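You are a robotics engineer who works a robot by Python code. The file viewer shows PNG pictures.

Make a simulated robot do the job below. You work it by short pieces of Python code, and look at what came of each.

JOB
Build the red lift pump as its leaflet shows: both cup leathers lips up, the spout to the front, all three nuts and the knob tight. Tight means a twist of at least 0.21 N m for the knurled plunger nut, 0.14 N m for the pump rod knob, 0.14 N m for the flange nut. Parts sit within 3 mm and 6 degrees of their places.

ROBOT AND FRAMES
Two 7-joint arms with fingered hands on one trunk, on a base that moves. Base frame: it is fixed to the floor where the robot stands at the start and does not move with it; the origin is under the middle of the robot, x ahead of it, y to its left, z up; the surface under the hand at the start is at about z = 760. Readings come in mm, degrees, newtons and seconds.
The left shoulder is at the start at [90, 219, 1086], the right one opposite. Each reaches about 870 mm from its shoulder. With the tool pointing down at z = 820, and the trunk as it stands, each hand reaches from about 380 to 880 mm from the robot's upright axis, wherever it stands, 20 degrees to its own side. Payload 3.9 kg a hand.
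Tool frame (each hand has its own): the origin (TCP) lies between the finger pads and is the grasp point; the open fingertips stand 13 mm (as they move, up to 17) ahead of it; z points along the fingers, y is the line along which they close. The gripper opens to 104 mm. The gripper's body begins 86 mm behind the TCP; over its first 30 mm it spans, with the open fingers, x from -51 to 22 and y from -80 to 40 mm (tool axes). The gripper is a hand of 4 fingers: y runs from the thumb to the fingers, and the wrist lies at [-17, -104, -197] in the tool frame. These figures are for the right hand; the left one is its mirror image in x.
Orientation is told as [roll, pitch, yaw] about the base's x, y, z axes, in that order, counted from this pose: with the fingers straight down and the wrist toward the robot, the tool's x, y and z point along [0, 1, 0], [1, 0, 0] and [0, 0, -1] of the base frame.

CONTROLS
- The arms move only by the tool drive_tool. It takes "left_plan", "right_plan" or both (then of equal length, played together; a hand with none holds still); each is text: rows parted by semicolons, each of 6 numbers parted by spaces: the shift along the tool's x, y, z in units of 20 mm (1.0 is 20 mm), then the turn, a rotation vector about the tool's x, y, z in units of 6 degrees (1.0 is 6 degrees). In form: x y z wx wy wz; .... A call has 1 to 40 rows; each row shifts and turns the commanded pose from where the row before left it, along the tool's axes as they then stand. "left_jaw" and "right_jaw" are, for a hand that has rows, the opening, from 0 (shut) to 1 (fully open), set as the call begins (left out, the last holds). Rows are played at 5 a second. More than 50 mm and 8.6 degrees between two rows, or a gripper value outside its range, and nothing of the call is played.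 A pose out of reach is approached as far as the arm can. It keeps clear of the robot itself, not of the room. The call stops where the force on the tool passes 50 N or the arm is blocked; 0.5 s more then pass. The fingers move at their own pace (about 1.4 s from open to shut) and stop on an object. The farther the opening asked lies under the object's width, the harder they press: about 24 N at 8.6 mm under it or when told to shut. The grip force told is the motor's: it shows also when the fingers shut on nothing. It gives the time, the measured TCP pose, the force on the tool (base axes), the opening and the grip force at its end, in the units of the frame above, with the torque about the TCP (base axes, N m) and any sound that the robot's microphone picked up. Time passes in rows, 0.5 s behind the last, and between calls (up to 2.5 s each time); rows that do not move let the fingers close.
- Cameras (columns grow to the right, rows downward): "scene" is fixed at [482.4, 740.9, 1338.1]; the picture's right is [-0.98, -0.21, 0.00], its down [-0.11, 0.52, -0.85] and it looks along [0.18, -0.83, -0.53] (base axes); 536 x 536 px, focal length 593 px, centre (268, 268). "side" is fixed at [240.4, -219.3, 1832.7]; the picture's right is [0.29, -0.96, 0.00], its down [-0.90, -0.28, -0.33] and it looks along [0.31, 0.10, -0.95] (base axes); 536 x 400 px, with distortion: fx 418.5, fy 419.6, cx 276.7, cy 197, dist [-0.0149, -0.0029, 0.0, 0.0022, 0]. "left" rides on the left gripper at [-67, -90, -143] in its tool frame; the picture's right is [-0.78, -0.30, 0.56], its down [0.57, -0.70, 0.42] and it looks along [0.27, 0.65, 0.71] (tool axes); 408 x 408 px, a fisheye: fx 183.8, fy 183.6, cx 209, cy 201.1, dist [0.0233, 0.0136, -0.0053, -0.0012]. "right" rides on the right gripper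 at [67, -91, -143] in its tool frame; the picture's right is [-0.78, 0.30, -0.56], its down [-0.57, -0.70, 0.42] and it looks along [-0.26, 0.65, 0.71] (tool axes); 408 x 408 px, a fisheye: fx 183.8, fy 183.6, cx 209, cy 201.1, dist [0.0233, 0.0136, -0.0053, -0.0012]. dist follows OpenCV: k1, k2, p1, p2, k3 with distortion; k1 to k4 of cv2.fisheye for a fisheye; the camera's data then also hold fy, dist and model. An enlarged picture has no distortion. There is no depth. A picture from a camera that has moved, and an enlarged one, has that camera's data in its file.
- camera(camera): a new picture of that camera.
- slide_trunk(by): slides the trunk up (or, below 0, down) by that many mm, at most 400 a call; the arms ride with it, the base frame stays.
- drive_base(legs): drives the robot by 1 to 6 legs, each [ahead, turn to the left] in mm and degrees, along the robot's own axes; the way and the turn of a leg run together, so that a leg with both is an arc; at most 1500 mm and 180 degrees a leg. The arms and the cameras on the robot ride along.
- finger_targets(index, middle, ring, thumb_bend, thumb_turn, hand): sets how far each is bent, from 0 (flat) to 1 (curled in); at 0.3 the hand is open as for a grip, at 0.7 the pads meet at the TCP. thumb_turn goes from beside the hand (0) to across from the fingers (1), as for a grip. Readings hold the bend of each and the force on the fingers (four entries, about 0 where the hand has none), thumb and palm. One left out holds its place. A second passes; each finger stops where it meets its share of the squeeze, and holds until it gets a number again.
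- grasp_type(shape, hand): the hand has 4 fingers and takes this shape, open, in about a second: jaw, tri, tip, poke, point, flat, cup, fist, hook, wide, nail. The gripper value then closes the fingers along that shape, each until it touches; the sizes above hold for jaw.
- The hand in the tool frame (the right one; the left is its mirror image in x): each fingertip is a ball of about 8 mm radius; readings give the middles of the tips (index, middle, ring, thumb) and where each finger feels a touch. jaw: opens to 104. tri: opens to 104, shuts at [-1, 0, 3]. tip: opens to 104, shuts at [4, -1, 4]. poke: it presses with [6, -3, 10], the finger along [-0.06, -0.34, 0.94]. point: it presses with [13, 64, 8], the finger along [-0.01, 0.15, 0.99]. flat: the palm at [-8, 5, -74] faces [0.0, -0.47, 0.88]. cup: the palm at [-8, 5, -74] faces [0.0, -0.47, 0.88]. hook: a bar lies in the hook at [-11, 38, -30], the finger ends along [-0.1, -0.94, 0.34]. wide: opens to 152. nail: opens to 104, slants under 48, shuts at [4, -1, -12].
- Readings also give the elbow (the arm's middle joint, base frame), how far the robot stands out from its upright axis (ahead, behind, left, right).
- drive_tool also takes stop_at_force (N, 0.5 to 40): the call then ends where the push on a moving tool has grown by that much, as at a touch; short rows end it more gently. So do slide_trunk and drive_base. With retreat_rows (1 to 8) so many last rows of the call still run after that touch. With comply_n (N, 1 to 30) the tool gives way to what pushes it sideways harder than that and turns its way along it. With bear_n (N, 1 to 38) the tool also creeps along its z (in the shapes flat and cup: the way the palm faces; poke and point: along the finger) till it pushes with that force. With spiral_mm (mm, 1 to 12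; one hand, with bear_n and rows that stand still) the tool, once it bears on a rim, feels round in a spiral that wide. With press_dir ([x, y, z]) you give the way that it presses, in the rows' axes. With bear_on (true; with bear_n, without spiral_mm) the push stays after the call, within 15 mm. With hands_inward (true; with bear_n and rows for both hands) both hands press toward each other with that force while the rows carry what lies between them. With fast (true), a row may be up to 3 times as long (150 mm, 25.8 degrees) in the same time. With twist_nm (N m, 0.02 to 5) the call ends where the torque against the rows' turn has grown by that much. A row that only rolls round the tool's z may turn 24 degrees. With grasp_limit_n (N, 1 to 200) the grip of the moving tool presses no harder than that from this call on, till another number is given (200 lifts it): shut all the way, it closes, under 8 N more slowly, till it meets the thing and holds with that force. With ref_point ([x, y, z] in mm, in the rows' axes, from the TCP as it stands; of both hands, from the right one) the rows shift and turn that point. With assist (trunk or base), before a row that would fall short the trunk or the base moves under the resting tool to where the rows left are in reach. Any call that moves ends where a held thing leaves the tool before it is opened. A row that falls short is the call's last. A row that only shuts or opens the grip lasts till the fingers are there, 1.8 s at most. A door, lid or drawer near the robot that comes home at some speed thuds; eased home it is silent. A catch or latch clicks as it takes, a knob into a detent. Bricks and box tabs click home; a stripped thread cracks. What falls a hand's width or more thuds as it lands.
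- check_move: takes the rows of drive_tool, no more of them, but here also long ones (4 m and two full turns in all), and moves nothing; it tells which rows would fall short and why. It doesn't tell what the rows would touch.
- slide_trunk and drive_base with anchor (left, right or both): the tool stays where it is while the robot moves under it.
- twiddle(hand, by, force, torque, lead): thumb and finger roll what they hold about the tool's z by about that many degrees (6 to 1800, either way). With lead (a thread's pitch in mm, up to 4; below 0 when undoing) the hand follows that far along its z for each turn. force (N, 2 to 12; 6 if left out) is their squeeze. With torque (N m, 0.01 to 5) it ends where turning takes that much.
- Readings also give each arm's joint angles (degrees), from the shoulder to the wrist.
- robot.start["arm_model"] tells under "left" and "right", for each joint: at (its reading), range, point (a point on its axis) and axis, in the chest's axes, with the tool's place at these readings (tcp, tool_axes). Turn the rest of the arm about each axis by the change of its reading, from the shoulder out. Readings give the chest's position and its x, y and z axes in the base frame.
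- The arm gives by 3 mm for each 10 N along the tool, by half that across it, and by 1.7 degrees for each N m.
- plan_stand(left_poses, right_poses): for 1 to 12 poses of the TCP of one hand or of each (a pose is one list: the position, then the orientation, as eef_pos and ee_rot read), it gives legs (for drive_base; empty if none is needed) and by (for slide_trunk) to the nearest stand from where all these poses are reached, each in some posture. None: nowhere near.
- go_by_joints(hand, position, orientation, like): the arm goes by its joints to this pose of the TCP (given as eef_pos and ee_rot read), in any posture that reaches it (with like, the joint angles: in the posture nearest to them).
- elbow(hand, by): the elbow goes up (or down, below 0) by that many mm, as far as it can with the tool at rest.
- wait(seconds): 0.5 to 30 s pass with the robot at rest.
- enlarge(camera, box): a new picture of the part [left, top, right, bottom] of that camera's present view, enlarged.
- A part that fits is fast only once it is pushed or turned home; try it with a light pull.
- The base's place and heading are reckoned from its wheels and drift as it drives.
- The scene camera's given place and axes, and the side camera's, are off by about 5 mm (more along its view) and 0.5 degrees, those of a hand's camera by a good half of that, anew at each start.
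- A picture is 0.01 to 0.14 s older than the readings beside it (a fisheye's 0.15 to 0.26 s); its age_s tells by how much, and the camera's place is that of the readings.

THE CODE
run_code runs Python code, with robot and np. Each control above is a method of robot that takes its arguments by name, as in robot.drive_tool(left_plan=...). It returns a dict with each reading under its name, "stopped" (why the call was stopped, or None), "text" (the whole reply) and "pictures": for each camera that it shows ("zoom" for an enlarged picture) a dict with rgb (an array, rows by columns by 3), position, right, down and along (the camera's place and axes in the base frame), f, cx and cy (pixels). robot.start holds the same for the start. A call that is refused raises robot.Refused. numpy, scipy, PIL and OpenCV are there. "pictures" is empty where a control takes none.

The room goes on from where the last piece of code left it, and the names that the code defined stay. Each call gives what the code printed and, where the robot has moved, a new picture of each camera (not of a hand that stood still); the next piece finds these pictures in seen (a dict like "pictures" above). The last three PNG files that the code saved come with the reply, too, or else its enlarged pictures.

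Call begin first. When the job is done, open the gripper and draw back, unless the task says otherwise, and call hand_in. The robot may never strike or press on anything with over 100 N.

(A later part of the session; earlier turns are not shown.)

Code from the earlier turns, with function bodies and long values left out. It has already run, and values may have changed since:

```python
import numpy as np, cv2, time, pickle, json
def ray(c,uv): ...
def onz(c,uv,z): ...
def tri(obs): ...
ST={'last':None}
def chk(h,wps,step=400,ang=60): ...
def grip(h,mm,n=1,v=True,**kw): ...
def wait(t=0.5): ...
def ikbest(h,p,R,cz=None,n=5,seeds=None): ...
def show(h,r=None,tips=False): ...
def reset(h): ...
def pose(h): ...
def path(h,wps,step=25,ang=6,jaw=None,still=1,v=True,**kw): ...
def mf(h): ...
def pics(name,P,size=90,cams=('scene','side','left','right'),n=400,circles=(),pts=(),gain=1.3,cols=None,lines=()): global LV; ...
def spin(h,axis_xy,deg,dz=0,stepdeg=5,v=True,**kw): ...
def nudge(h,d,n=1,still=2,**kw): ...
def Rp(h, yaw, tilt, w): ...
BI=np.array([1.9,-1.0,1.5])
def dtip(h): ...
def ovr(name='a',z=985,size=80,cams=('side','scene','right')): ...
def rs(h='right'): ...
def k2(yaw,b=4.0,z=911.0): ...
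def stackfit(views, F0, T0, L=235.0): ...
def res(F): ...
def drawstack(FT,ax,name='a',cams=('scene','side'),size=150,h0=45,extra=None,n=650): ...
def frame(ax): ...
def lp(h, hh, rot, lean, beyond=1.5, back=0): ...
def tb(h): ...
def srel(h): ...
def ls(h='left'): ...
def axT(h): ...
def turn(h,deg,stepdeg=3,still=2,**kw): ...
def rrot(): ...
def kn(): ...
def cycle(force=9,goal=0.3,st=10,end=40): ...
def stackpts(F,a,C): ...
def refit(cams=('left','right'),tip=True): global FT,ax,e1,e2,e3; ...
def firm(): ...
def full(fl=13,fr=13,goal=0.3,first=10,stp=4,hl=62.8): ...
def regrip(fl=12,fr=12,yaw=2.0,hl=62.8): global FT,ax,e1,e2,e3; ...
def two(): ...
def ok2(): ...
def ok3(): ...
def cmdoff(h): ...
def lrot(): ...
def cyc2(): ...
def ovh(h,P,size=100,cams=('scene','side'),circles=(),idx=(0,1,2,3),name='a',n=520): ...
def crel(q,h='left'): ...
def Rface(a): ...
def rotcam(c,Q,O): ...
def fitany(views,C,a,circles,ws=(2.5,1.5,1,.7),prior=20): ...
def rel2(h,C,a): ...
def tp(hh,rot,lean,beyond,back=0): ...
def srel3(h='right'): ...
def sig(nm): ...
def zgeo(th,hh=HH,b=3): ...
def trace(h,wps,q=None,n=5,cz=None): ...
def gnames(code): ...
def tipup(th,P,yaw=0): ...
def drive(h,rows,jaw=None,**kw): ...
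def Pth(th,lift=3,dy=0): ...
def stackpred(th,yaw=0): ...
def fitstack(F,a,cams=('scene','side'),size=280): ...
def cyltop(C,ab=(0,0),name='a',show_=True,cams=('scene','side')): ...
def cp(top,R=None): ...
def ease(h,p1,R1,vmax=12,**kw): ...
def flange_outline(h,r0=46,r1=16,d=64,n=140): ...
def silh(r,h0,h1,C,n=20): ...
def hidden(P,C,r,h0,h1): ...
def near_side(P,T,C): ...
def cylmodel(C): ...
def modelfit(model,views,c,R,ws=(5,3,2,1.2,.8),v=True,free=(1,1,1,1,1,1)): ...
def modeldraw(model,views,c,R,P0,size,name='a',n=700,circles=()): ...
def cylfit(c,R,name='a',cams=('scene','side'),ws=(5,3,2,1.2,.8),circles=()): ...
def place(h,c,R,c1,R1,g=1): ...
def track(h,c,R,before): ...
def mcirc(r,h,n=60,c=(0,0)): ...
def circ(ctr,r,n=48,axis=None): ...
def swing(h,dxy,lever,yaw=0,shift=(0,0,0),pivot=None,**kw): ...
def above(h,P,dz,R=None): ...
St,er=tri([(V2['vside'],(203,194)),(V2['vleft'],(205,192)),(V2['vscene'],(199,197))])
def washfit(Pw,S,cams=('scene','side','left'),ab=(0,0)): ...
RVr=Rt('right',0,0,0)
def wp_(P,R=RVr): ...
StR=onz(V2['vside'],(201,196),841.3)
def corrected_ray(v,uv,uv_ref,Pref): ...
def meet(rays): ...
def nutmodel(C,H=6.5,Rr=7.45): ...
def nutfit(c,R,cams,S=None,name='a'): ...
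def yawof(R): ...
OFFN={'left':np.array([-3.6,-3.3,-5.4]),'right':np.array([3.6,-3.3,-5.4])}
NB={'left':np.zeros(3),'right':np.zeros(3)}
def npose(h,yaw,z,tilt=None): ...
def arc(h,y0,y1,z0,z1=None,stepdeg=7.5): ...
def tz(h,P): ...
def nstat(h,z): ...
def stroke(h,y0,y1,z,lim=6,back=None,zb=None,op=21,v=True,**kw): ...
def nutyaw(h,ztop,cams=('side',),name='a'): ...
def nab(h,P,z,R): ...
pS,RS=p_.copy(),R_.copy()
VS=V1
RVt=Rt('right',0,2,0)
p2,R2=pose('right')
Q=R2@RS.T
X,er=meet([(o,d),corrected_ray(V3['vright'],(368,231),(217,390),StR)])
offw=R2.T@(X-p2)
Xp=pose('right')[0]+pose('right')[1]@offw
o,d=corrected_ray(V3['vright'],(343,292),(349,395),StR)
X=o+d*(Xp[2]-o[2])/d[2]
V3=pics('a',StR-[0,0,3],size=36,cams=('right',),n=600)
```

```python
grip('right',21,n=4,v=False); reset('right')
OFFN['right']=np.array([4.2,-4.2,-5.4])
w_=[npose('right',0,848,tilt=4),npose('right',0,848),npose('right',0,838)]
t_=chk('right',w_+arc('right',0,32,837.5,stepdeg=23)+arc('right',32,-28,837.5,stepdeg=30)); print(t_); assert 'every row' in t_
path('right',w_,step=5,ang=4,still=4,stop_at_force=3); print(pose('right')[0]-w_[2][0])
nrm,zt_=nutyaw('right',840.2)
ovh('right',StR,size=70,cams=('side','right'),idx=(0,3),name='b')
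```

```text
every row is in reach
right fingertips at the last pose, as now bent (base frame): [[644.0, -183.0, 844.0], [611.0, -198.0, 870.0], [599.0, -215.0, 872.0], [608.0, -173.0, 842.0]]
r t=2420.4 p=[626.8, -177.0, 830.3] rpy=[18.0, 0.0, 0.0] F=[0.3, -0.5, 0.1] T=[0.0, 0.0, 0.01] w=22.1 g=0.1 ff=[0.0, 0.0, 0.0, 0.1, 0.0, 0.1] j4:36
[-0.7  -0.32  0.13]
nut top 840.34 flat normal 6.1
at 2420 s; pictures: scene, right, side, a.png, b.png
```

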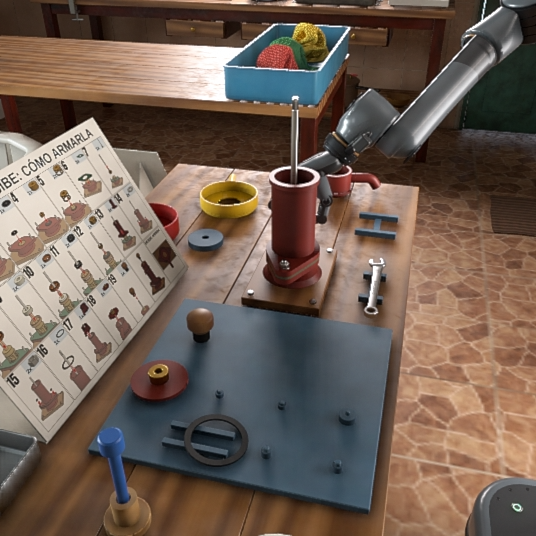

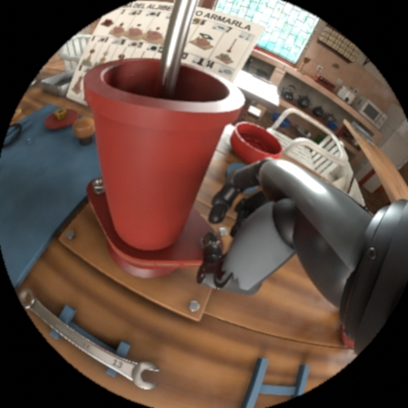

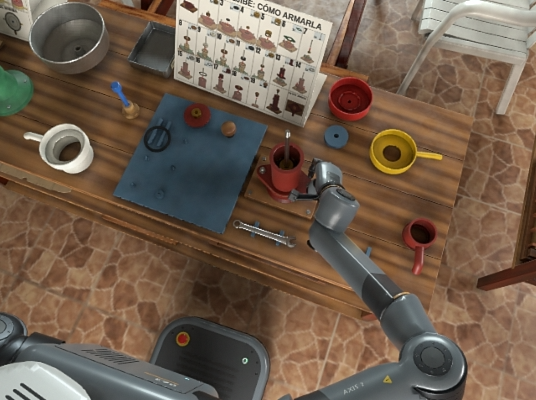

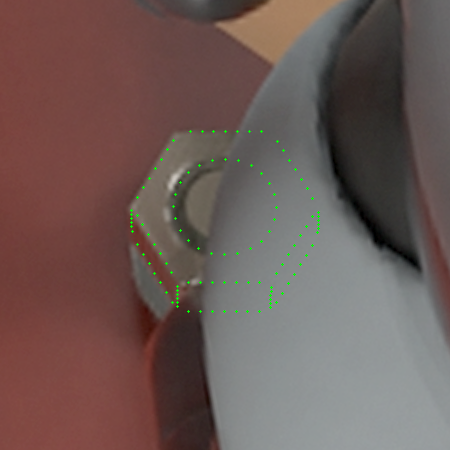

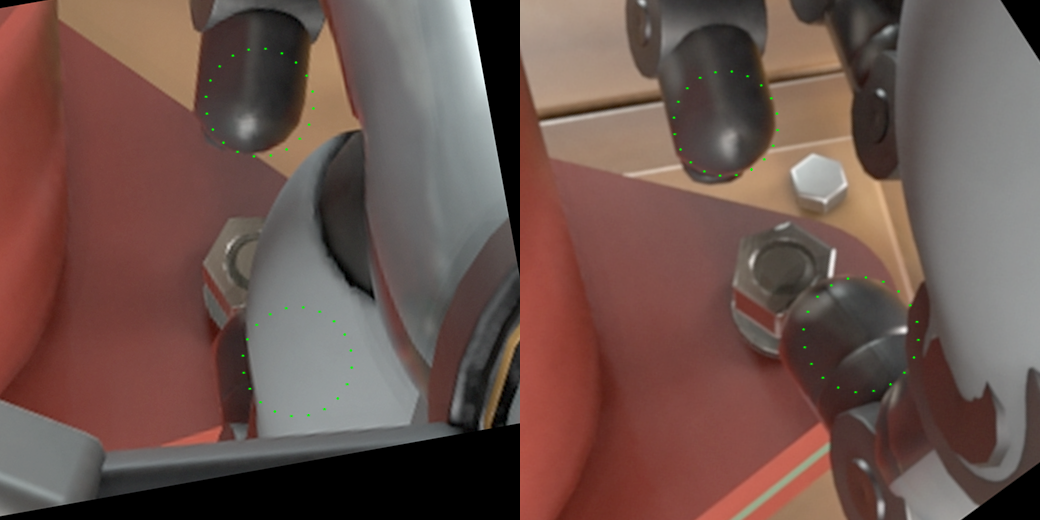

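```python
zR=837.7
print(stroke('right',0,-28,zR,twist_nm=.1))
r=path('right',arc('right',-28,32,zR,stepdeg=6),step=40,ang=8.5,still=3,stop_at_force=3); assert not r['stopped']
for k in range(6):
    st_,t0=stroke('right',32,-28,zR,back=32,zb=zR-.2,twist_nm=.1); zR-=.2
    if st_: break
print(t0); nutyaw('right',839); V1=pics('b',StR-[0,0,4],size=50,cams=('right',),n=450)
```

```text
w=6.6 ff=4.9,5.2 o=0.1 F=[0.28, 0.2, 0.38] Tz=-0.009 -> w=6.3 ff=6.4,4.9 o=0.1 F=[1.55, -0.11, 2.42] Tz=-0.007 yaw -28.2 
(None, [[3.3, 4.1, -4.4], None, None, [0.2, -8.7, -5.9]])
r t=2428.7 p=[627.7, -174.2, 830.3] rpy=[18.0, 0.3, 32.3] F=[-0.1, -0.3, -0.2] T=[0.02, -0.01, 0.05] w=20.8 g=0.1 ff=[0.0, 0.0, 0.0, 0.0, 0.0, 0.0] j5:48
w=5.5 ff=6.3,5.0 o=0.1 F=[0.72, 0.5, 0.35] Tz=0.021 -> w=5.5 ff=7.5,4.1 o=0.1 F=[3.87, 0.5, 2.3] Tz=-0.007 yaw -27.9 
w=5.9 ff=6.6,3.9 o=0.1 F=[1.03, 0.89, 0.64] Tz=0.003 -> w=5.6 ff=7.1,4.4 o=0.1 F=[3.53, -0.69, 2.18] Tz=0.001 yaw -28.1 
w=4.8 ff=5.7,5.2 o=0.1 F=[0.32, 0.47, 0.57] Tz=-0.038 -> w=5.1 ff=6.5,5.0 o=0.1 F=[1.38, -0.39, 0.56] Tz=0.024 yaw -28.3 
w=6.5 ff=6.6,4.5 o=0.1 F=[0.92, 0.58, 1.12] Tz=-0.008 -> w=6.1 ff=6.5,3.3 o=0.1 F=[2.12, -0.94, 0.79] Tz=0.026 yaw -27.9 
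w=5.6 ff=6.0,6.0 o=0.1 F=[-0.14, 0.04, 0.3] Tz=0.02 -> w=5.7 ff=7.2,5.6 o=0.1 F=[0.84, 0.23, 1.53] Tz=-0.044 yaw -27.9 
w=4.2 ff=5.9,5.7 o=0.1 F=[-0.11, -0.02, 0.85] Tz=0.02 -> w=4.4 ff=7.8,3.1 o=0.1 F=[5.27, 0.14, 1.87] Tz=0.011 yaw -28.1 
[[2.1, 0.5, -5.6], None, None, [1.9, -12.4, -5.3]]
nut top 839.22 flat normal 43.5
at 2483 s; pictures: scene, right, side, a.png, b.png
```

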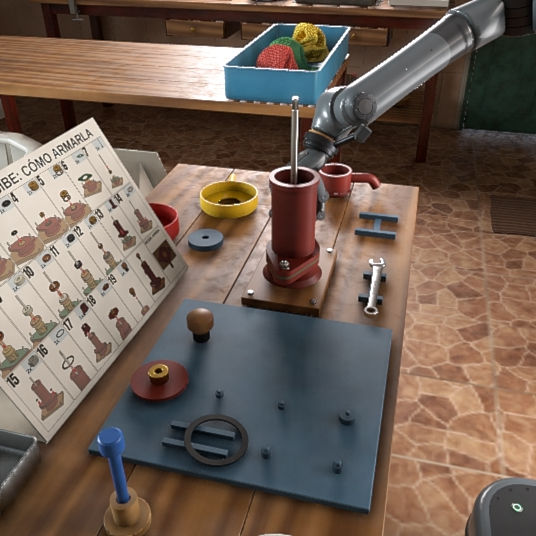

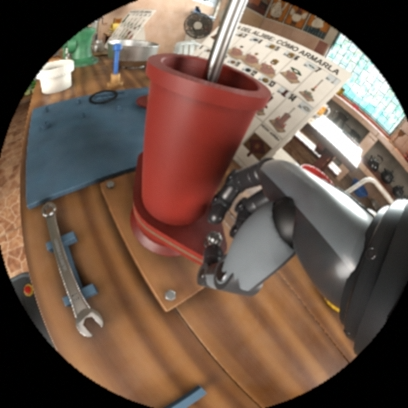

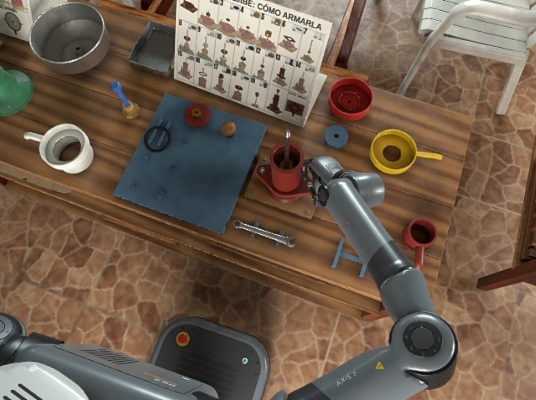

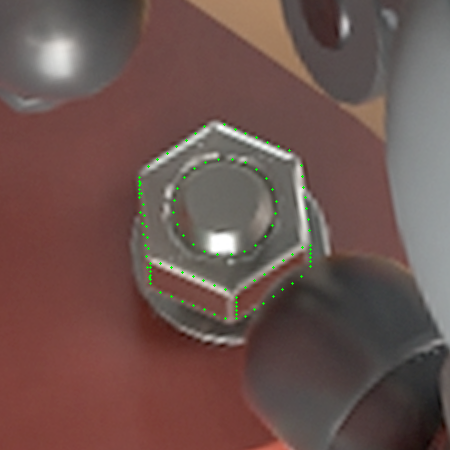

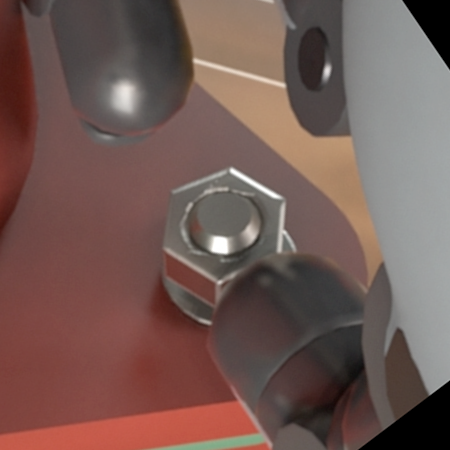

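```python
NB['right']=np.array([.5,0,0]); zt_=839.2
for k in range(13):
    st_,t0=stroke('right',32,-28,zR,lim=7,back=32,zb=zR-.2,twist_nm=.1); zR-=.19
    if k%3==0 or k>9: nrm,zt_=nutyaw('right',839.2-.2*(k+1))
    if st_ or abs(nrm-42)>12: break
V1=pics('b',StR-[0,0,4],size=50,cams=('right',),n=450); print(zR)
```

```text
w=6.0 ff=7.4,5.5 o=0.0 F=[0.81, 0.57, 0.91] Tz=0.002 -> w=5.3 ff=8.6,4.4 o=0.1 F=[4.78, 1.41, 2.51] Tz=0.027 yaw -27.8 
nut top 839.2 flat normal 47.6
w=5.5 ff=6.7,4.6 o=0.1 F=[0.99, 0.79, 0.94] Tz=0.033 -> w=4.8 ff=8.2,3.6 o=0.0 F=[4.82, 0.31, 1.06] Tz=-0.0 yaw -28.1 
w=5.7 ff=6.6,4.5 o=0.0 F=[0.64, 0.63, 0.82] Tz=0.002 -> w=5.3 ff=7.1,4.6 o=0.0 F=[3.47, 0.47, 1.66] Tz=0.008 yaw -28.2 
w=6.2 ff=3.3,3.8 o=0.1 F=[-0.07, 0.05, 0.44] Tz=0.0 -> w=5.8 ff=6.7,3.9 o=0.1 F=[2.71, 1.15, 1.68] Tz=0.007 yaw -28.2 
nut top 838.36 flat normal 47.1
w=5.2 ff=5.6,5.8 o=0.1 F=[0.2, 0.44, 0.37] Tz=-0.008 -> w=4.6 ff=8.6,6.1 o=0.1 F=[3.76, 0.88, 1.97] Tz=0.024 yaw -28.0 
w=6.0 ff=6.5,4.8 o=0.0 F=[0.79, 0.5, 0.76] Tz=0.013 -> w=5.4 ff=8.0,4.2 o=0.0 F=[3.2, -0.43, 1.21] Tz=0.034 yaw -28.0 
w=5.2 ff=6.5,4.8 o=0.0 F=[0.57, 0.51, 0.89] Tz=0.011 -> w=5.1 ff=7.5,3.3 o=0.0 F=[4.39, 0.39, 1.26] Tz=0.038 yaw -27.8 
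nut top 838.06 flat normal 50.0
w=4.7 ff=6.3,7.2 o=0.0 F=[-0.17, -0.17, 0.84] Tz=0.009 -> w=4.3 ff=7.5,5.3 o=0.1 F=[2.07, -1.81, 1.98] Tz=0.008 yaw -28.0 
w=5.6 ff=5.8,6.1 o=0.1 F=[0.26, 0.41, 0.48] Tz=-0.018 -> w=5.5 ff=6.4,5.5 o=0.1 F=[1.13, -0.56, -0.29] Tz=0.013 yaw -28.3 
w=5.4 ff=7.0,6.1 o=0.1 F=[0.3, 0.47, 0.75] Tz=-0.007 -> w=4.7 ff=8.1,4.0 o=0.0 F=[3.07, -1.48, 0.47] Tz=0.038 yaw -28.2 
nut top 837.34 flat normal 36.9
w=5.6 ff=6.5,5.3 o=0.0 F=[0.25, 0.9, 0.41] Tz=0.014 -> w=4.8 ff=7.4,5.3 o=0.1 F=[2.65, -0.27, 0.97] Tz=-0.021 yaw -27.9 
nut top 837.3 flat normal 43.0
w=5.2 ff=6.7,5.4 o=0.0 F=[0.43, 0.57, 0.37] Tz=-0.029 -> w=4.4 ff=7.9,5.9 o=0.2 F=[2.14, -1.41, 2.58] Tz=0.041 yaw -28.2 
nut top 837.02 flat normal 37.1
w=5.5 ff=6.5,6.5 o=0.1 F=[-0.16, -0.16, 0.72] Tz=-0.011 -> w=5.8 ff=7.7,4.4 o=0.0 F=[2.96, -1.59, 1.12] Tz=0.043 yaw -28.0 
nut top 837.01 flat normal 42.2
834.0299999999991
at 2601 s; pictures: scene, right, side, a.png, b.png
```

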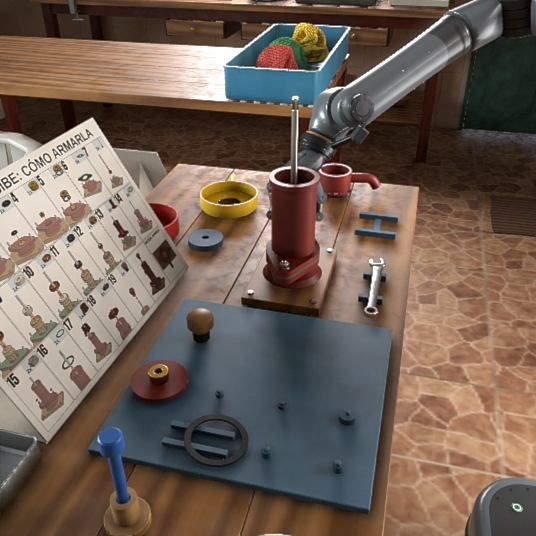

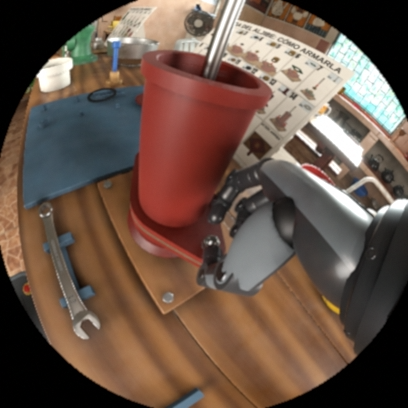

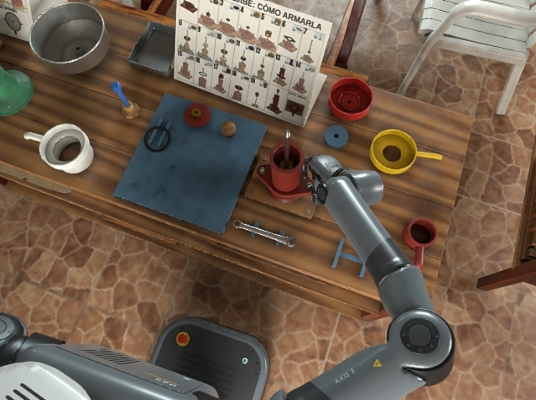

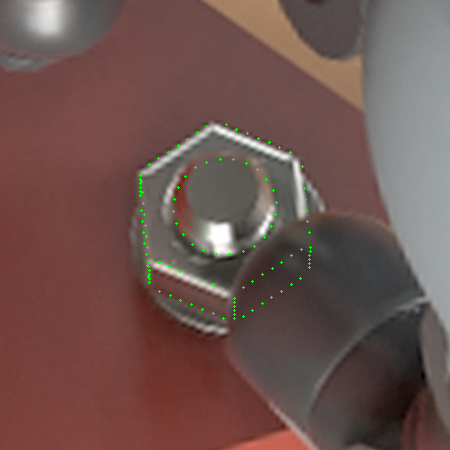

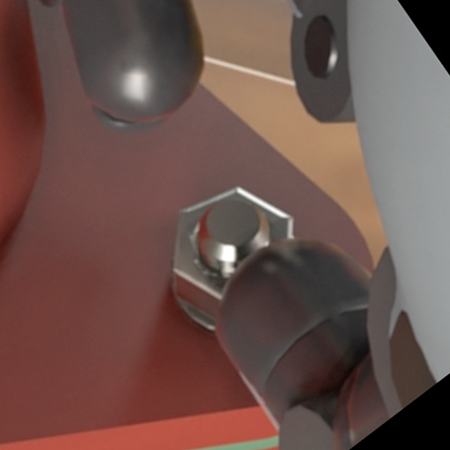

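```python
zR=834.0
for k in range(7):
    st_,t0=stroke('right',32,-28,zR,lim=10,back=32,zb=zR-.1,twist_nm=.1); zR-=.1
    nrm,zt_=nutyaw('right',836.6-.15*k)
    if st_ or abs(nrm-42)>9: break
V1=pics('b',StR-[0,0,4],size=50,cams=('right',),n=450); print(zR)
```

```text
w=4.0 ff=8.9,10.8 o=0.0 F=[-0.92, -0.66, 0.97] Tz=-0.041 -> w=3.8 ff=11.1,8.3 o=0.0 F=[2.68, -2.45, 1.45] Tz=-0.003 yaw -27.9 
nut top 836.52 flat normal 44.3
w=6.1 ff=9.5,8.3 o=0.1 F=[0.73, 0.48, 1.04] Tz=0.002 -> w=5.8 ff=4.8,5.2 o=0.0 F=[-0.74, -1.66, 0.21] Tz=-0.03 yaw -28.0 
nut top 836.44 flat normal 37.0
w=5.3 ff=7.3,6.0 o=0.0 F=[0.23, 0.45, 1.06] Tz=-0.037 -> w=5.2 ff=10.9,6.1 o=0.0 F=[3.94, -0.65, 0.33] Tz=0.045 yaw -28.2 
nut top 836.35 flat normal 40.8
w=4.7 ff=9.5,10.0 o=0.1 F=[0.23, -0.1, 0.87] Tz=-0.001 -> w=2.9 ff=14.8,8.4 o=0.1 F=[3.8, 4.88, 3.2] Tz=0.014 yaw -27.3 
nut top 836.24 flat normal 19.5
833.5999999999999
at 2638 s; pictures: scene, right, side, a.png, b.png
```

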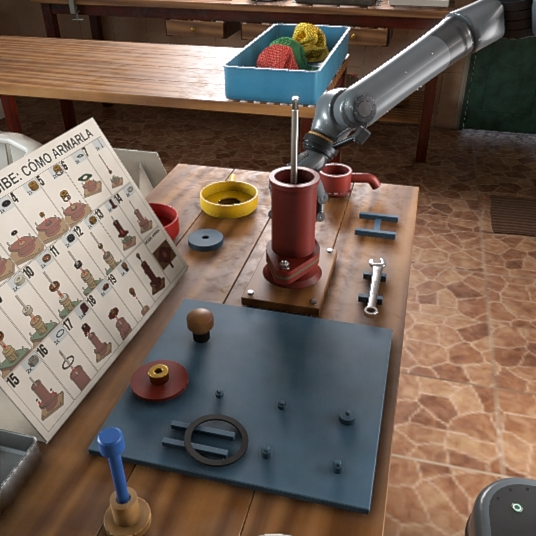

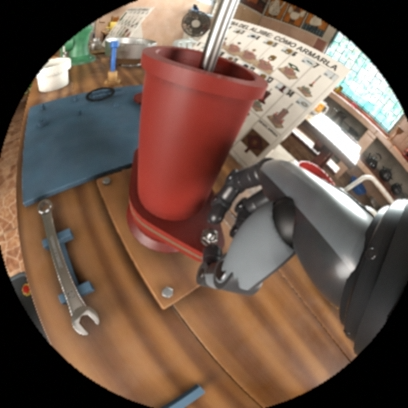

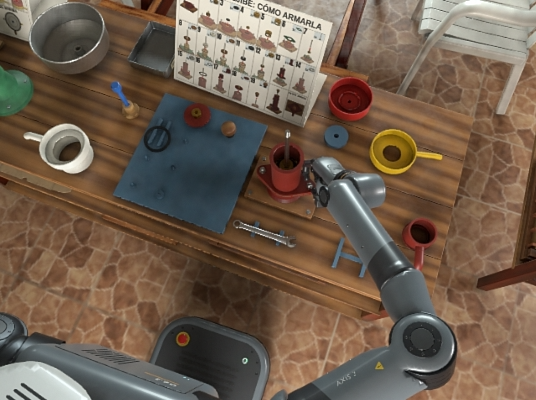

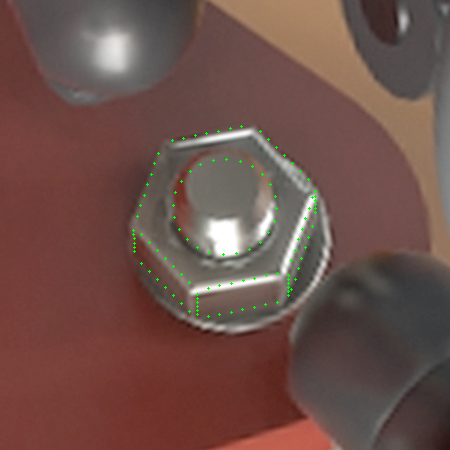

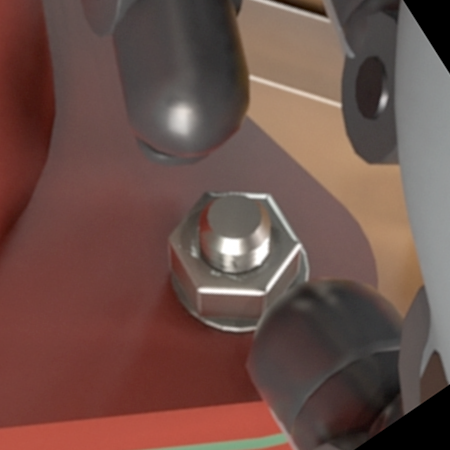

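```python
def tzm(h,P,n=3):
    T=[]
    for i in range(n):
        wait(.5); T.append(tz(h,P))
    return round(float(np.mean(T)),3)
reset('right'); nudge('right',(0,0,3),still=2)
path('right',arc('right',32,16,836.5,833.4),step=40,ang=8.5,still=4); print(pose('right')[0]-npose('right',16,833.4)[0],cmdoff('right'))
Pz=np.r_[StR[:2],833.4]; print('zero',tzm('right',Pz))
grip('right',0,n=6,grasp_limit_n=18); print(ST['last'].get('right_touch'),tzm('right',Pz),nstat('right',833.4))
for k in range(6):
    p_,R_=pose('right'); spin('right',StR[:2]-BI[:2],-4,stepdeg=2,v=False,still=1); T_=tzm('right',Pz,2); print(k,ST['last']['right_ee_rot'][2],T_,nstat('right',833.4),ST['last'].get('right_touch'))
    if T_>.22: break
V1=pics('b',StR-[0,0,4],size=50,cams=('side','right',),n=450)
```

```text
r t=2640.4 p=[630.3, -175.2, 825.3] rpy=[18.2, 0.1, 16.1] F=[0.1, 0.6, -0.3] T=[-0.01, 0.04, -0.01] w=21.5 g=0.1 ff=[0.1, 0.0, 0.1, 0.0, 0.1, 0.1] j3:27
[ 0.48 -0.01 -0.07] [-0.5 -0.4  0.2]
zero 0.016
r t=2644.3 p=[629.6, -174.4, 826.0] rpy=[18.1, 0.2, 16.1] F=[-0.8, 2.2, 0.3] T=[-0.04, 0.03, -0.07] w=4.8 g=17.9 ff=[14.5, 0.0, 0.0, 0.0, 15.9, 0.0] j3:27
   tips=[[7.8, 6.7, -10.5], [-10.9, -2.9, -56.7], [-30.0, -4.8, -62.6], [-0.4, -17.0, -12.9]] bend=[0.75, 1.0, 1.0, 0.5, 1.0]
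[[2.3, 2.0, -5.1], None, None, [-3.7, -10.9, -5.5]] -0.059 w=4.8 ff=14.8,15.8 o=0.1 F=[-1.2, 1.55, 1.65] Tz=-0.102
0 12.4 0.04 w=4.5 ff=15.1,16.1 o=0.0 F=[-1.53, 1.8, 2.34] Tz=0.039 [[1.9, 1.6, -5.4], None, None, [-1.1, -11.1, -6.1]]
1 8.1 0.074 w=4.4 ff=15.8,16.8 o=0.1 F=[-0.81, 1.72, 2.68] Tz=0.08 [[1.7, 1.6, -4.7], None, None, [-0.2, -11.1, -5.7]]
2 3.9 0.069 w=3.9 ff=16.0,16.7 o=0.1 F=[-0.73, 1.4, 0.06] Tz=0.096 [[1.9, 2.0, -5.2], None, None, [-0.3, -11.3, -4.9]]
3 0.3 0.083 w=3.9 ff=17.3,15.5 o=0.0 F=[2.78, -0.13, 0.45] Tz=0.108 [[1.4, 2.1, -5.1], None, None, [1.3, -10.9, -5.7]]
4 -3.8 0.07 w=3.9 ff=17.6,15.5 o=0.1 F=[2.41, 0.3, 0.49] Tz=0.071 [[2.3, 2.2, -5.4], None, None, [0.2, -11.3, -5.1]]
5 -7.7 0.098 w=3.9 ff=17.6,15.5 o=0.0 F=[2.54, -0.81, 0.57] Tz=0.106 [[2.1, 2.3, -4.8], None, None, [2.0, -10.5, -4.5]]
at 2656 s; pictures: scene, right, side, b.png
```

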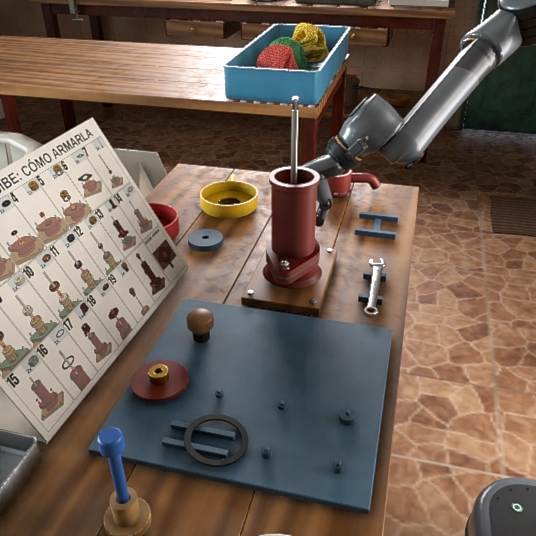

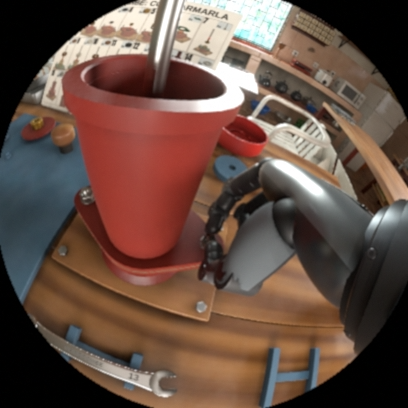

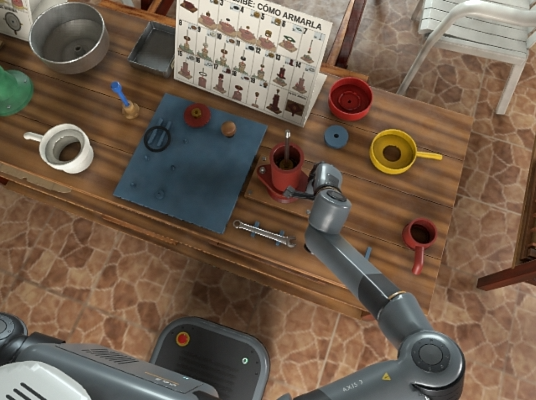

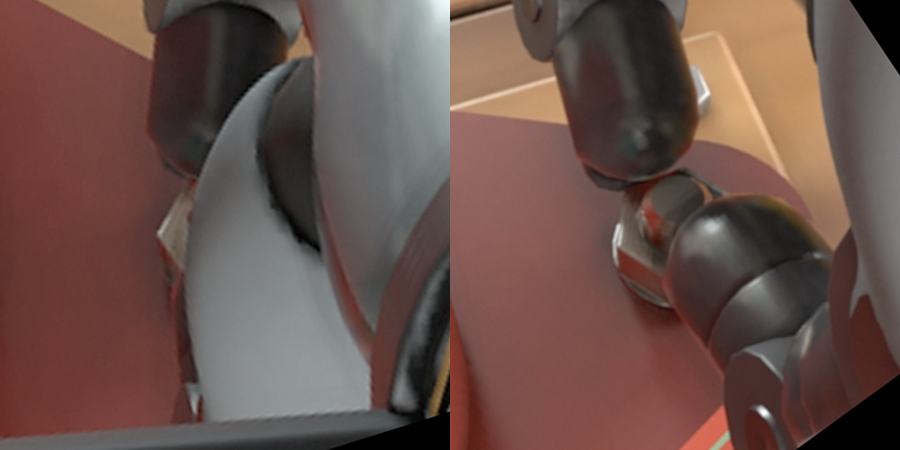

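```python
for k in range(5):
    spin('right',StR[:2]-BI[:2],-4,stepdeg=2,v=False,still=1); T_=tzm('right',Pz,3); print(k,ST['last']['right_ee_rot'][2],T_,nstat('right',833.4),ST['last'].get('right_touch'))
    if T_>.22: break
ye=ST['last']['right_ee_rot'][2]
grip('right',21,n=3,v=False); reset('right')
path('right',arc('right',ye,32,833.6,836),step=40,ang=8.5,still=3); nutyaw('right',836)
```

```text
0 -11.9 0.0 w=1.1 ff=16.6,14.5 o=0.0 F=[1.26, -0.69, 2.17] Tz=0.012 [[5.1, -1.4, -5.7], None, None, [2.8, -8.0, -6.9]]
1 -15.8 -0.027 w=0.8 ff=16.9,14.3 o=0.0 F=[2.36, -1.68, 4.08] Tz=-0.038 [[5.2, -0.2, -5.8], None, None, [2.7, -7.6, -6.7]]
2 -19.6 -0.037 w=0.0 ff=16.5,14.0 o=0.1 F=[2.25, -0.48, 2.53] Tz=-0.042 [[4.9, -0.8, -6.4], None, None, [3.1, -8.6, -6.4]]
3 -23.9 -0.012 w=0.3 ff=15.8,14.3 o=0.1 F=[3.0, -0.4, 3.1] Tz=-0.023 [[4.9, -0.9, -5.3], None, None, [1.1, -8.6, -5.7]]
4 -27.7 -0.009 w=0.6 ff=16.1,13.9 o=0.0 F=[2.7, -0.25, 2.32] Tz=0.015 [[4.0, -0.4, -6.0], None, None, [1.7, -8.7, -6.1]]
r t=2671.4 p=[630.1, -173.5, 827.8] rpy=[18.0, 0.1, 31.5] F=[-0.5, 0.0, 0.2] T=[-0.05, 0.0, -0.02] w=22.8 g=0.1 ff=[0.1, 0.0, 0.0, 0.0, 0.0, 0.0] j5:47
nut top 836.26 flat normal 57.1
at 2671 s; pictures: scene, right, side, a.png
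```

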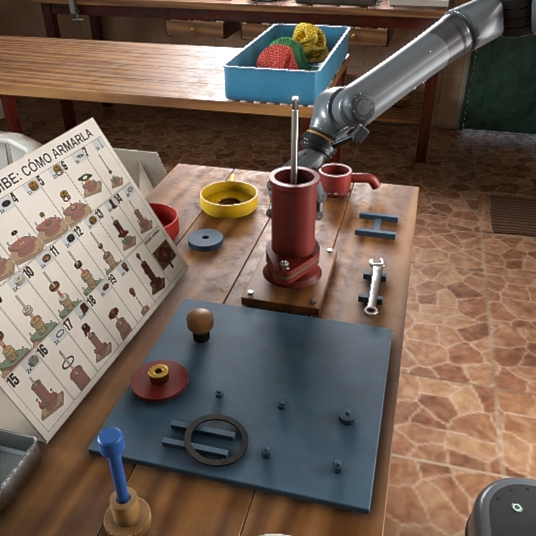

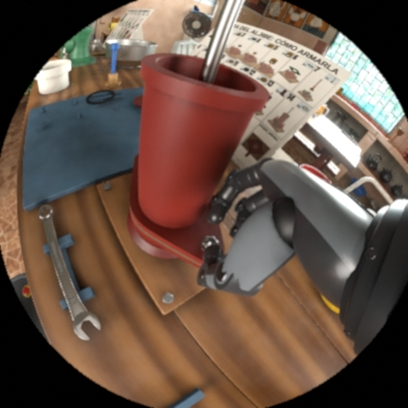

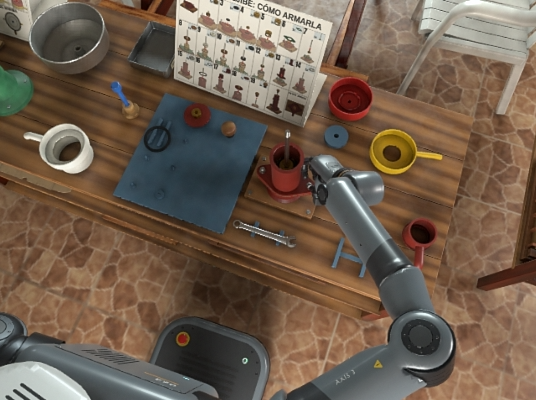

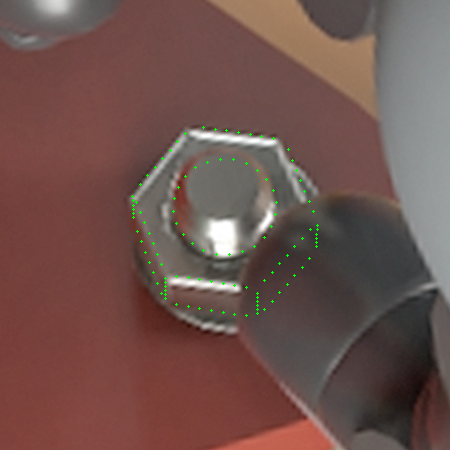

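```python
p_,R_=pose('right')
path('right',[(p_+[0,-3,25],R_),(p_+[-10,-60,60],R_),(np.array([580,-300,900.]),RVr)],step=12)
WC=np.array([490,-125,785.])
V1=pics('a',WC,size=230,cams=('scene','side','right'),n=700,cols=3)
```

```text
r t=2674.9 p=[578.7, -299.2, 900.6] rpy=[-0.2, 0.0, 0.1] F=[-1.0, -0.2, -0.3] T=[-0.06, 0.01, -0.01] w=22.8 g=0.0 ff=[0.0, 0.0, 0.0, 0.1, 0.0, 0.1] j4:22
at 2675 s; pictures: scene, right, side
```

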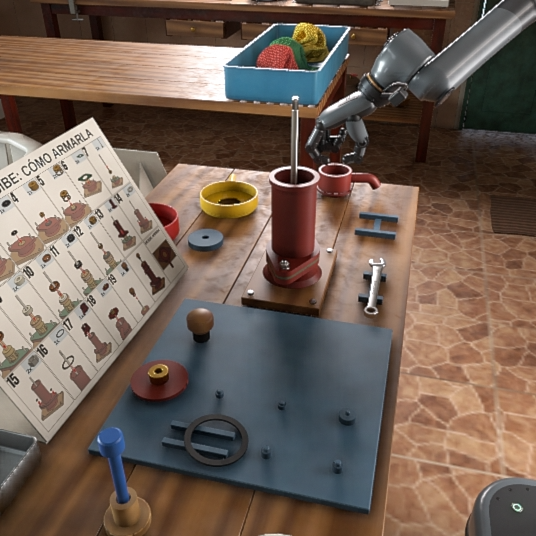

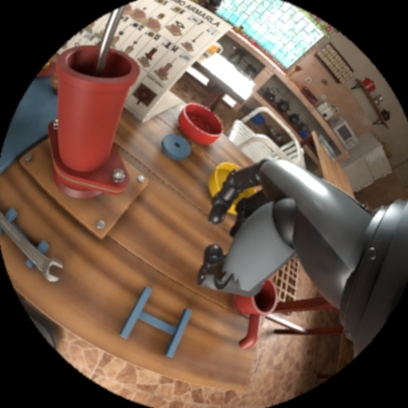

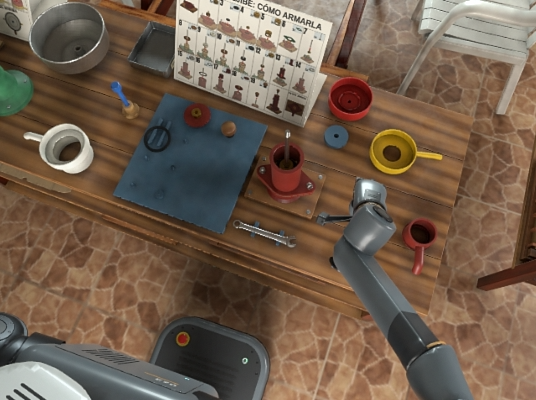

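```python
V1=pics('a',WC,size=220,cams=('scene','side'),n=800)
```

```text
at 2675 s; pictures: a.png
```

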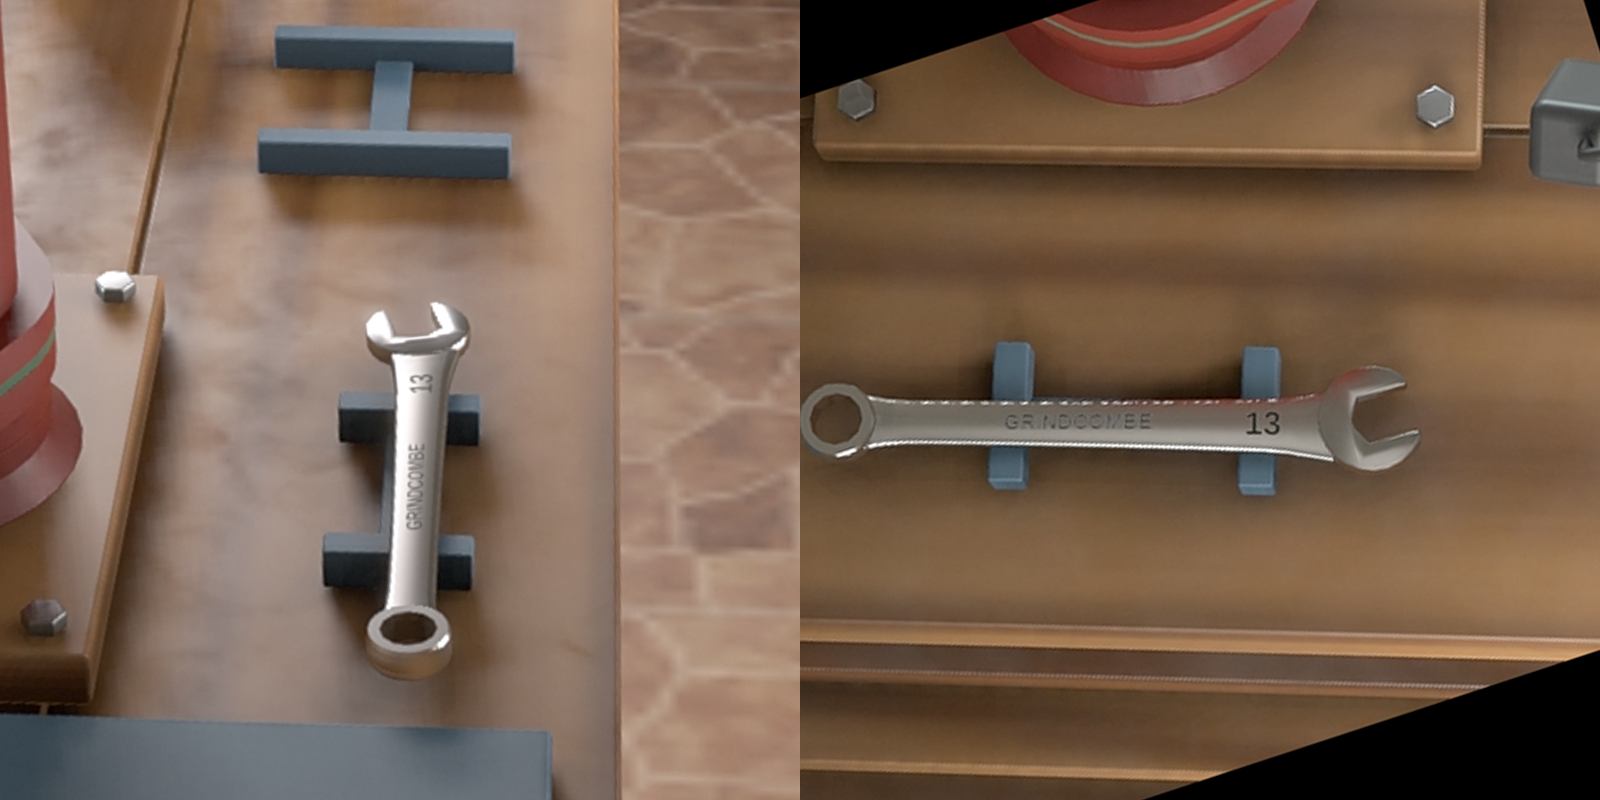

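```python
def T2(V,a,b,off=800): 
    X,e=tri([(V['vscene'],a),(V['vside'],(b[0]-off,b[1]))]); print(X.round(1),e); return X
Wring=T2(V1,(408,627),(837,418)); W13=T2(V1,(422,383),(1263,424)); Wj1=T2(V1,(381,311),(1406,381)); Wj2=T2(V1,(435,304),(1419,429)); Wg=T2(V1,(413,527),(1009,422))
Wb1=T2(V1,(323,547),(997,343)); Wb2=T2(V1,(339,404),(1245,348))
VA=pics('a',Wring,size=36,cams=('scene','side'),n=600); VB=pics('b',(Wj1+Wj2)/2+[0,8,0],size=44,cams=('scene','side'),n=600)
```

```text
[487.6 -23.4 782. ] [0.13, 0.13]
[ 484.  -142.   779.8] [0.06, 0.06]
[ 495.6 -181.5  779.3] [0.13, 0.13]
[ 480.9 -184.8  780. ] [0.78, 0.78]
[486.2 -71.3 779.6] [0.08, 0.08]
[509.9 -67.2 775.9] [0.13, 0.13]
[ 506.9 -136.8  776. ] [0.19, 0.19]
at 2675 s; pictures: a.png, b.png
```

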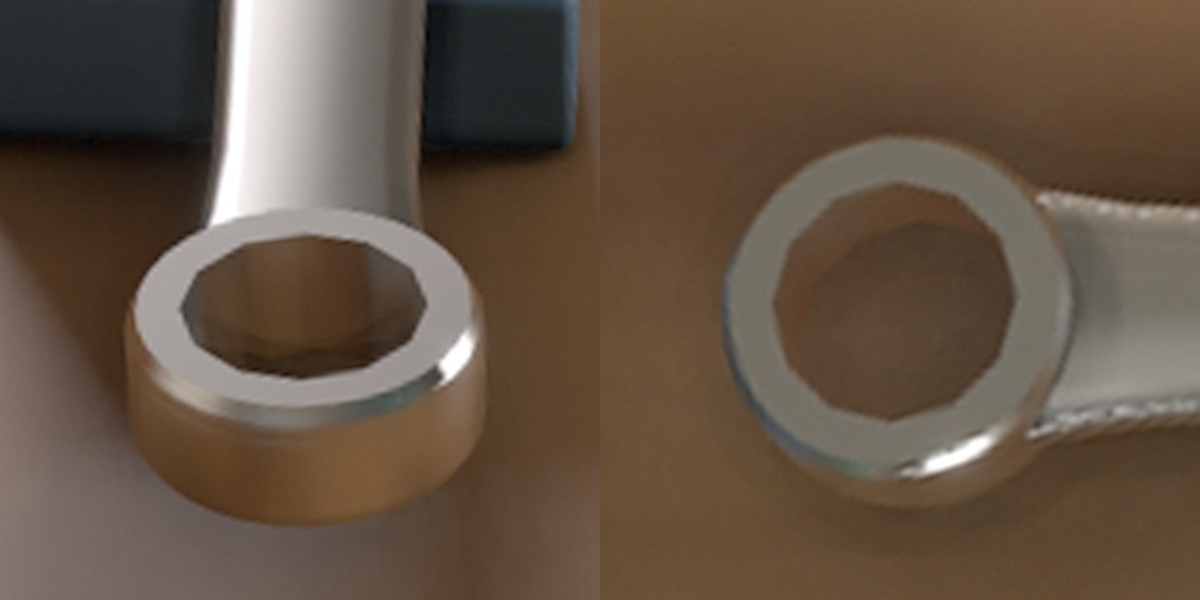

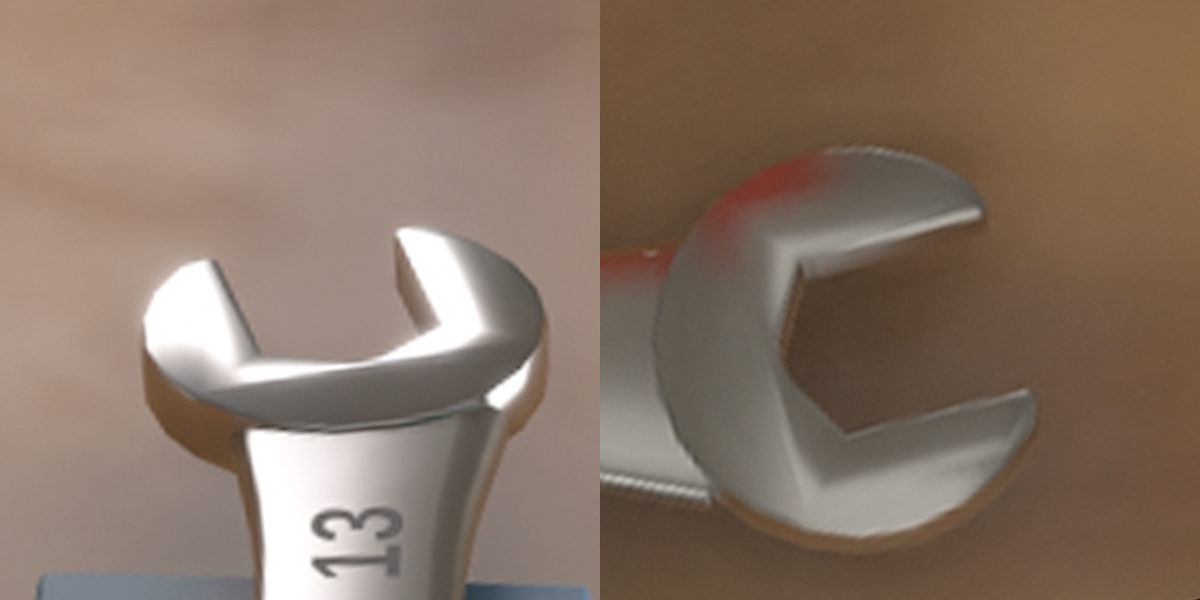

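```python
zt=780.3
Vroot=onz(VB['vside'],(182,360),zt); ja=onz(VB['vside'],(203,262),zt); jb=onz(VB['vside'],(380,212),zt); jc=onz(VB['vside'],(248,436),zt); jd=onz(VB['vside'],(428,391),zt)
jdir=(jb-ja)+(jd-jc); jdir/=np.linalg.norm(jdir); jn=np.cross([0,0,1.],jdir)
print('jaw az',np.degrees(np.arctan2(jdir[1],jdir[0])),'gap',(ja+jb-jc-jd)@jn/2,'root',Vroot,[((x-Vroot)@jdir).round(1) for x in (ja,jb,jc,jd)],((ja+jb+jc+jd)/4-Vroot)@jn)
hd_=W13-Wring; hd_[2]=0; hd_/=np.linalg.norm(hd_); print('handle az',np.degrees(np.arctan2(hd_[1],hd_[0])))
WN=Vroot+jdir*7.7+jn*(((ja+jb+jc+jd)/4-Vroot)@jn); print('seat',WN,(WN-Wring)@np.cross([0,0,1.],hd_),(WN-Wring)@hd_)
WG=np.r_[(WN-hd_*68)[:2],777.6]; print(WG)
offt=np.array([3.6,-0.8,3.5])
def wpose(P,phi,lev=68,tilt=-20):
    R=Rp('right',phi-90,tilt,10); G=np.array(P,float)+lev*np.array([np.cos(np.radians(phi)),np.sin(np.radians(phi)),0]); return G-BI-R@offt,R
print(Rp('right',0,-20,10).round(2))
for P,ph in [(np.r_[WN[:2],777.6],88.3),(np.r_[St[:2],833],174),(np.r_[St[:2],833],114),(np.r_[St[:2],833],40),(np.r_[StR[:2],833],252),(np.r_[StR[:2],833],220),(np.r_[StR[:2],833],190)]:
    p,R=wpose(P,ph); print(ph,p.round(),[(round(o[0]),o[1].round().tolist()) for o in ikbest('right',p,R)][:4])
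print(ST['last']['right_joint angles'])
```

```text
jaw az -75.25766150925571 gap 13.731496367211081 root [ 483.71 -166.51  780.3 ] [np.float64(3.4), np.float64(16.8), np.float64(3.2), np.float64(16.8)] -0.03227296907331221
handle az -91.73398159008337
seat [ 485.64 -173.97  780.3 ] 2.6106996717264184 150.5221315206217
[ 487.7 -106.   777.6]
[[ 0.33  0.94  0.05]
 [ 0.9  -0.3  -0.33]
 [-0.29  0.16 -0.94]]
88.3 [ 485. -107.  781.] [(28, [95.0, 37.0, -109.0, 107.0, -128.0, 87.0, -66.0]), (21, [1.0, -2.0, -39.0, 105.0, -48.0, -91.0, 45.0]), (12, [13.0, 15.0, -50.0, 109.0, -30.0, -103.0, 60.0]), (8, [18.0, 21.0, -55.0, 110.0, -22.0, -107.0, 67.0])]
174 [564. -40. 836.] [(29, [27.0, 36.0, -26.0, 100.0, -123.0, 58.0, 143.0]), (27, [24.0, 35.0, -36.0, 117.0, 40.0, -60.0, -16.0]), (27, [29.0, 43.0, -43.0, 117.0, 42.0, -54.0, -9.0]), (27, [32.0, 46.0, -46.0, 117.0, 43.0, -51.0, -6.0])]
114 [602.  13. 836.] [(35, [98.0, 29.0, -101.0, 86.0, -129.0, 69.0, -98.0]), (25, [52.0, 23.0, -67.0, 96.0, 8.0, -90.0, 65.0]), (25, [32.0, 2.0, -44.0, 90.0, -19.0, -87.0, 40.0]), (25, [49.0, 21.0, -64.0, 95.0, 4.0, -90.0, 62.0])]
40 [679.  -4. 836.] []
252 [ 604. -237.  836.] [(7, [64.0, 42.0, -48.0, 46.0, 115.0, -108.0, -130.0]), (7, [63.0, 41.0, -47.0, 46.0, 114.0, -108.0, -130.0]), (6, [63.0, 41.0, -46.0, 46.0, 113.0, -109.0, -130.0]), (5, [66.0, 37.0, -66.0, 18.0, -59.0, 110.0, 25.0])]
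220 [ 574. -217.  836.] [(34, [39.0, 55.0, -39.0, 67.0, -63.0, 81.0, 66.0]), (33, [36.0, 55.0, -27.0, 88.0, 109.0, -82.0, -92.0]), (32, [35.0, 53.0, -24.0, 88.0, 107.0, -83.0, -92.0]), (31, [34.0, 52.0, -23.0, 88.0, 106.0, -84.0, -92.0])]
190 [ 559. -186.  836.] [(53, [22.0, 58.0, -25.0, 91.0, -80.0, 57.0, 102.0]), (31, [18.0, 54.0, -19.0, 113.0, 84.0, -60.0, -55.0]), (31, [19.0, 57.0, -22.0, 113.0, 86.0, -58.0, -54.0]), (31, [20.0, 58.0, -23.0, 113.0, 86.0, -57.0, -54.0])]
[93.4, 92.4, -112.0, 122.3, 53.4, -40.0, 69.5]
at 2675 s; pictures: none, as the robot has not moved
```

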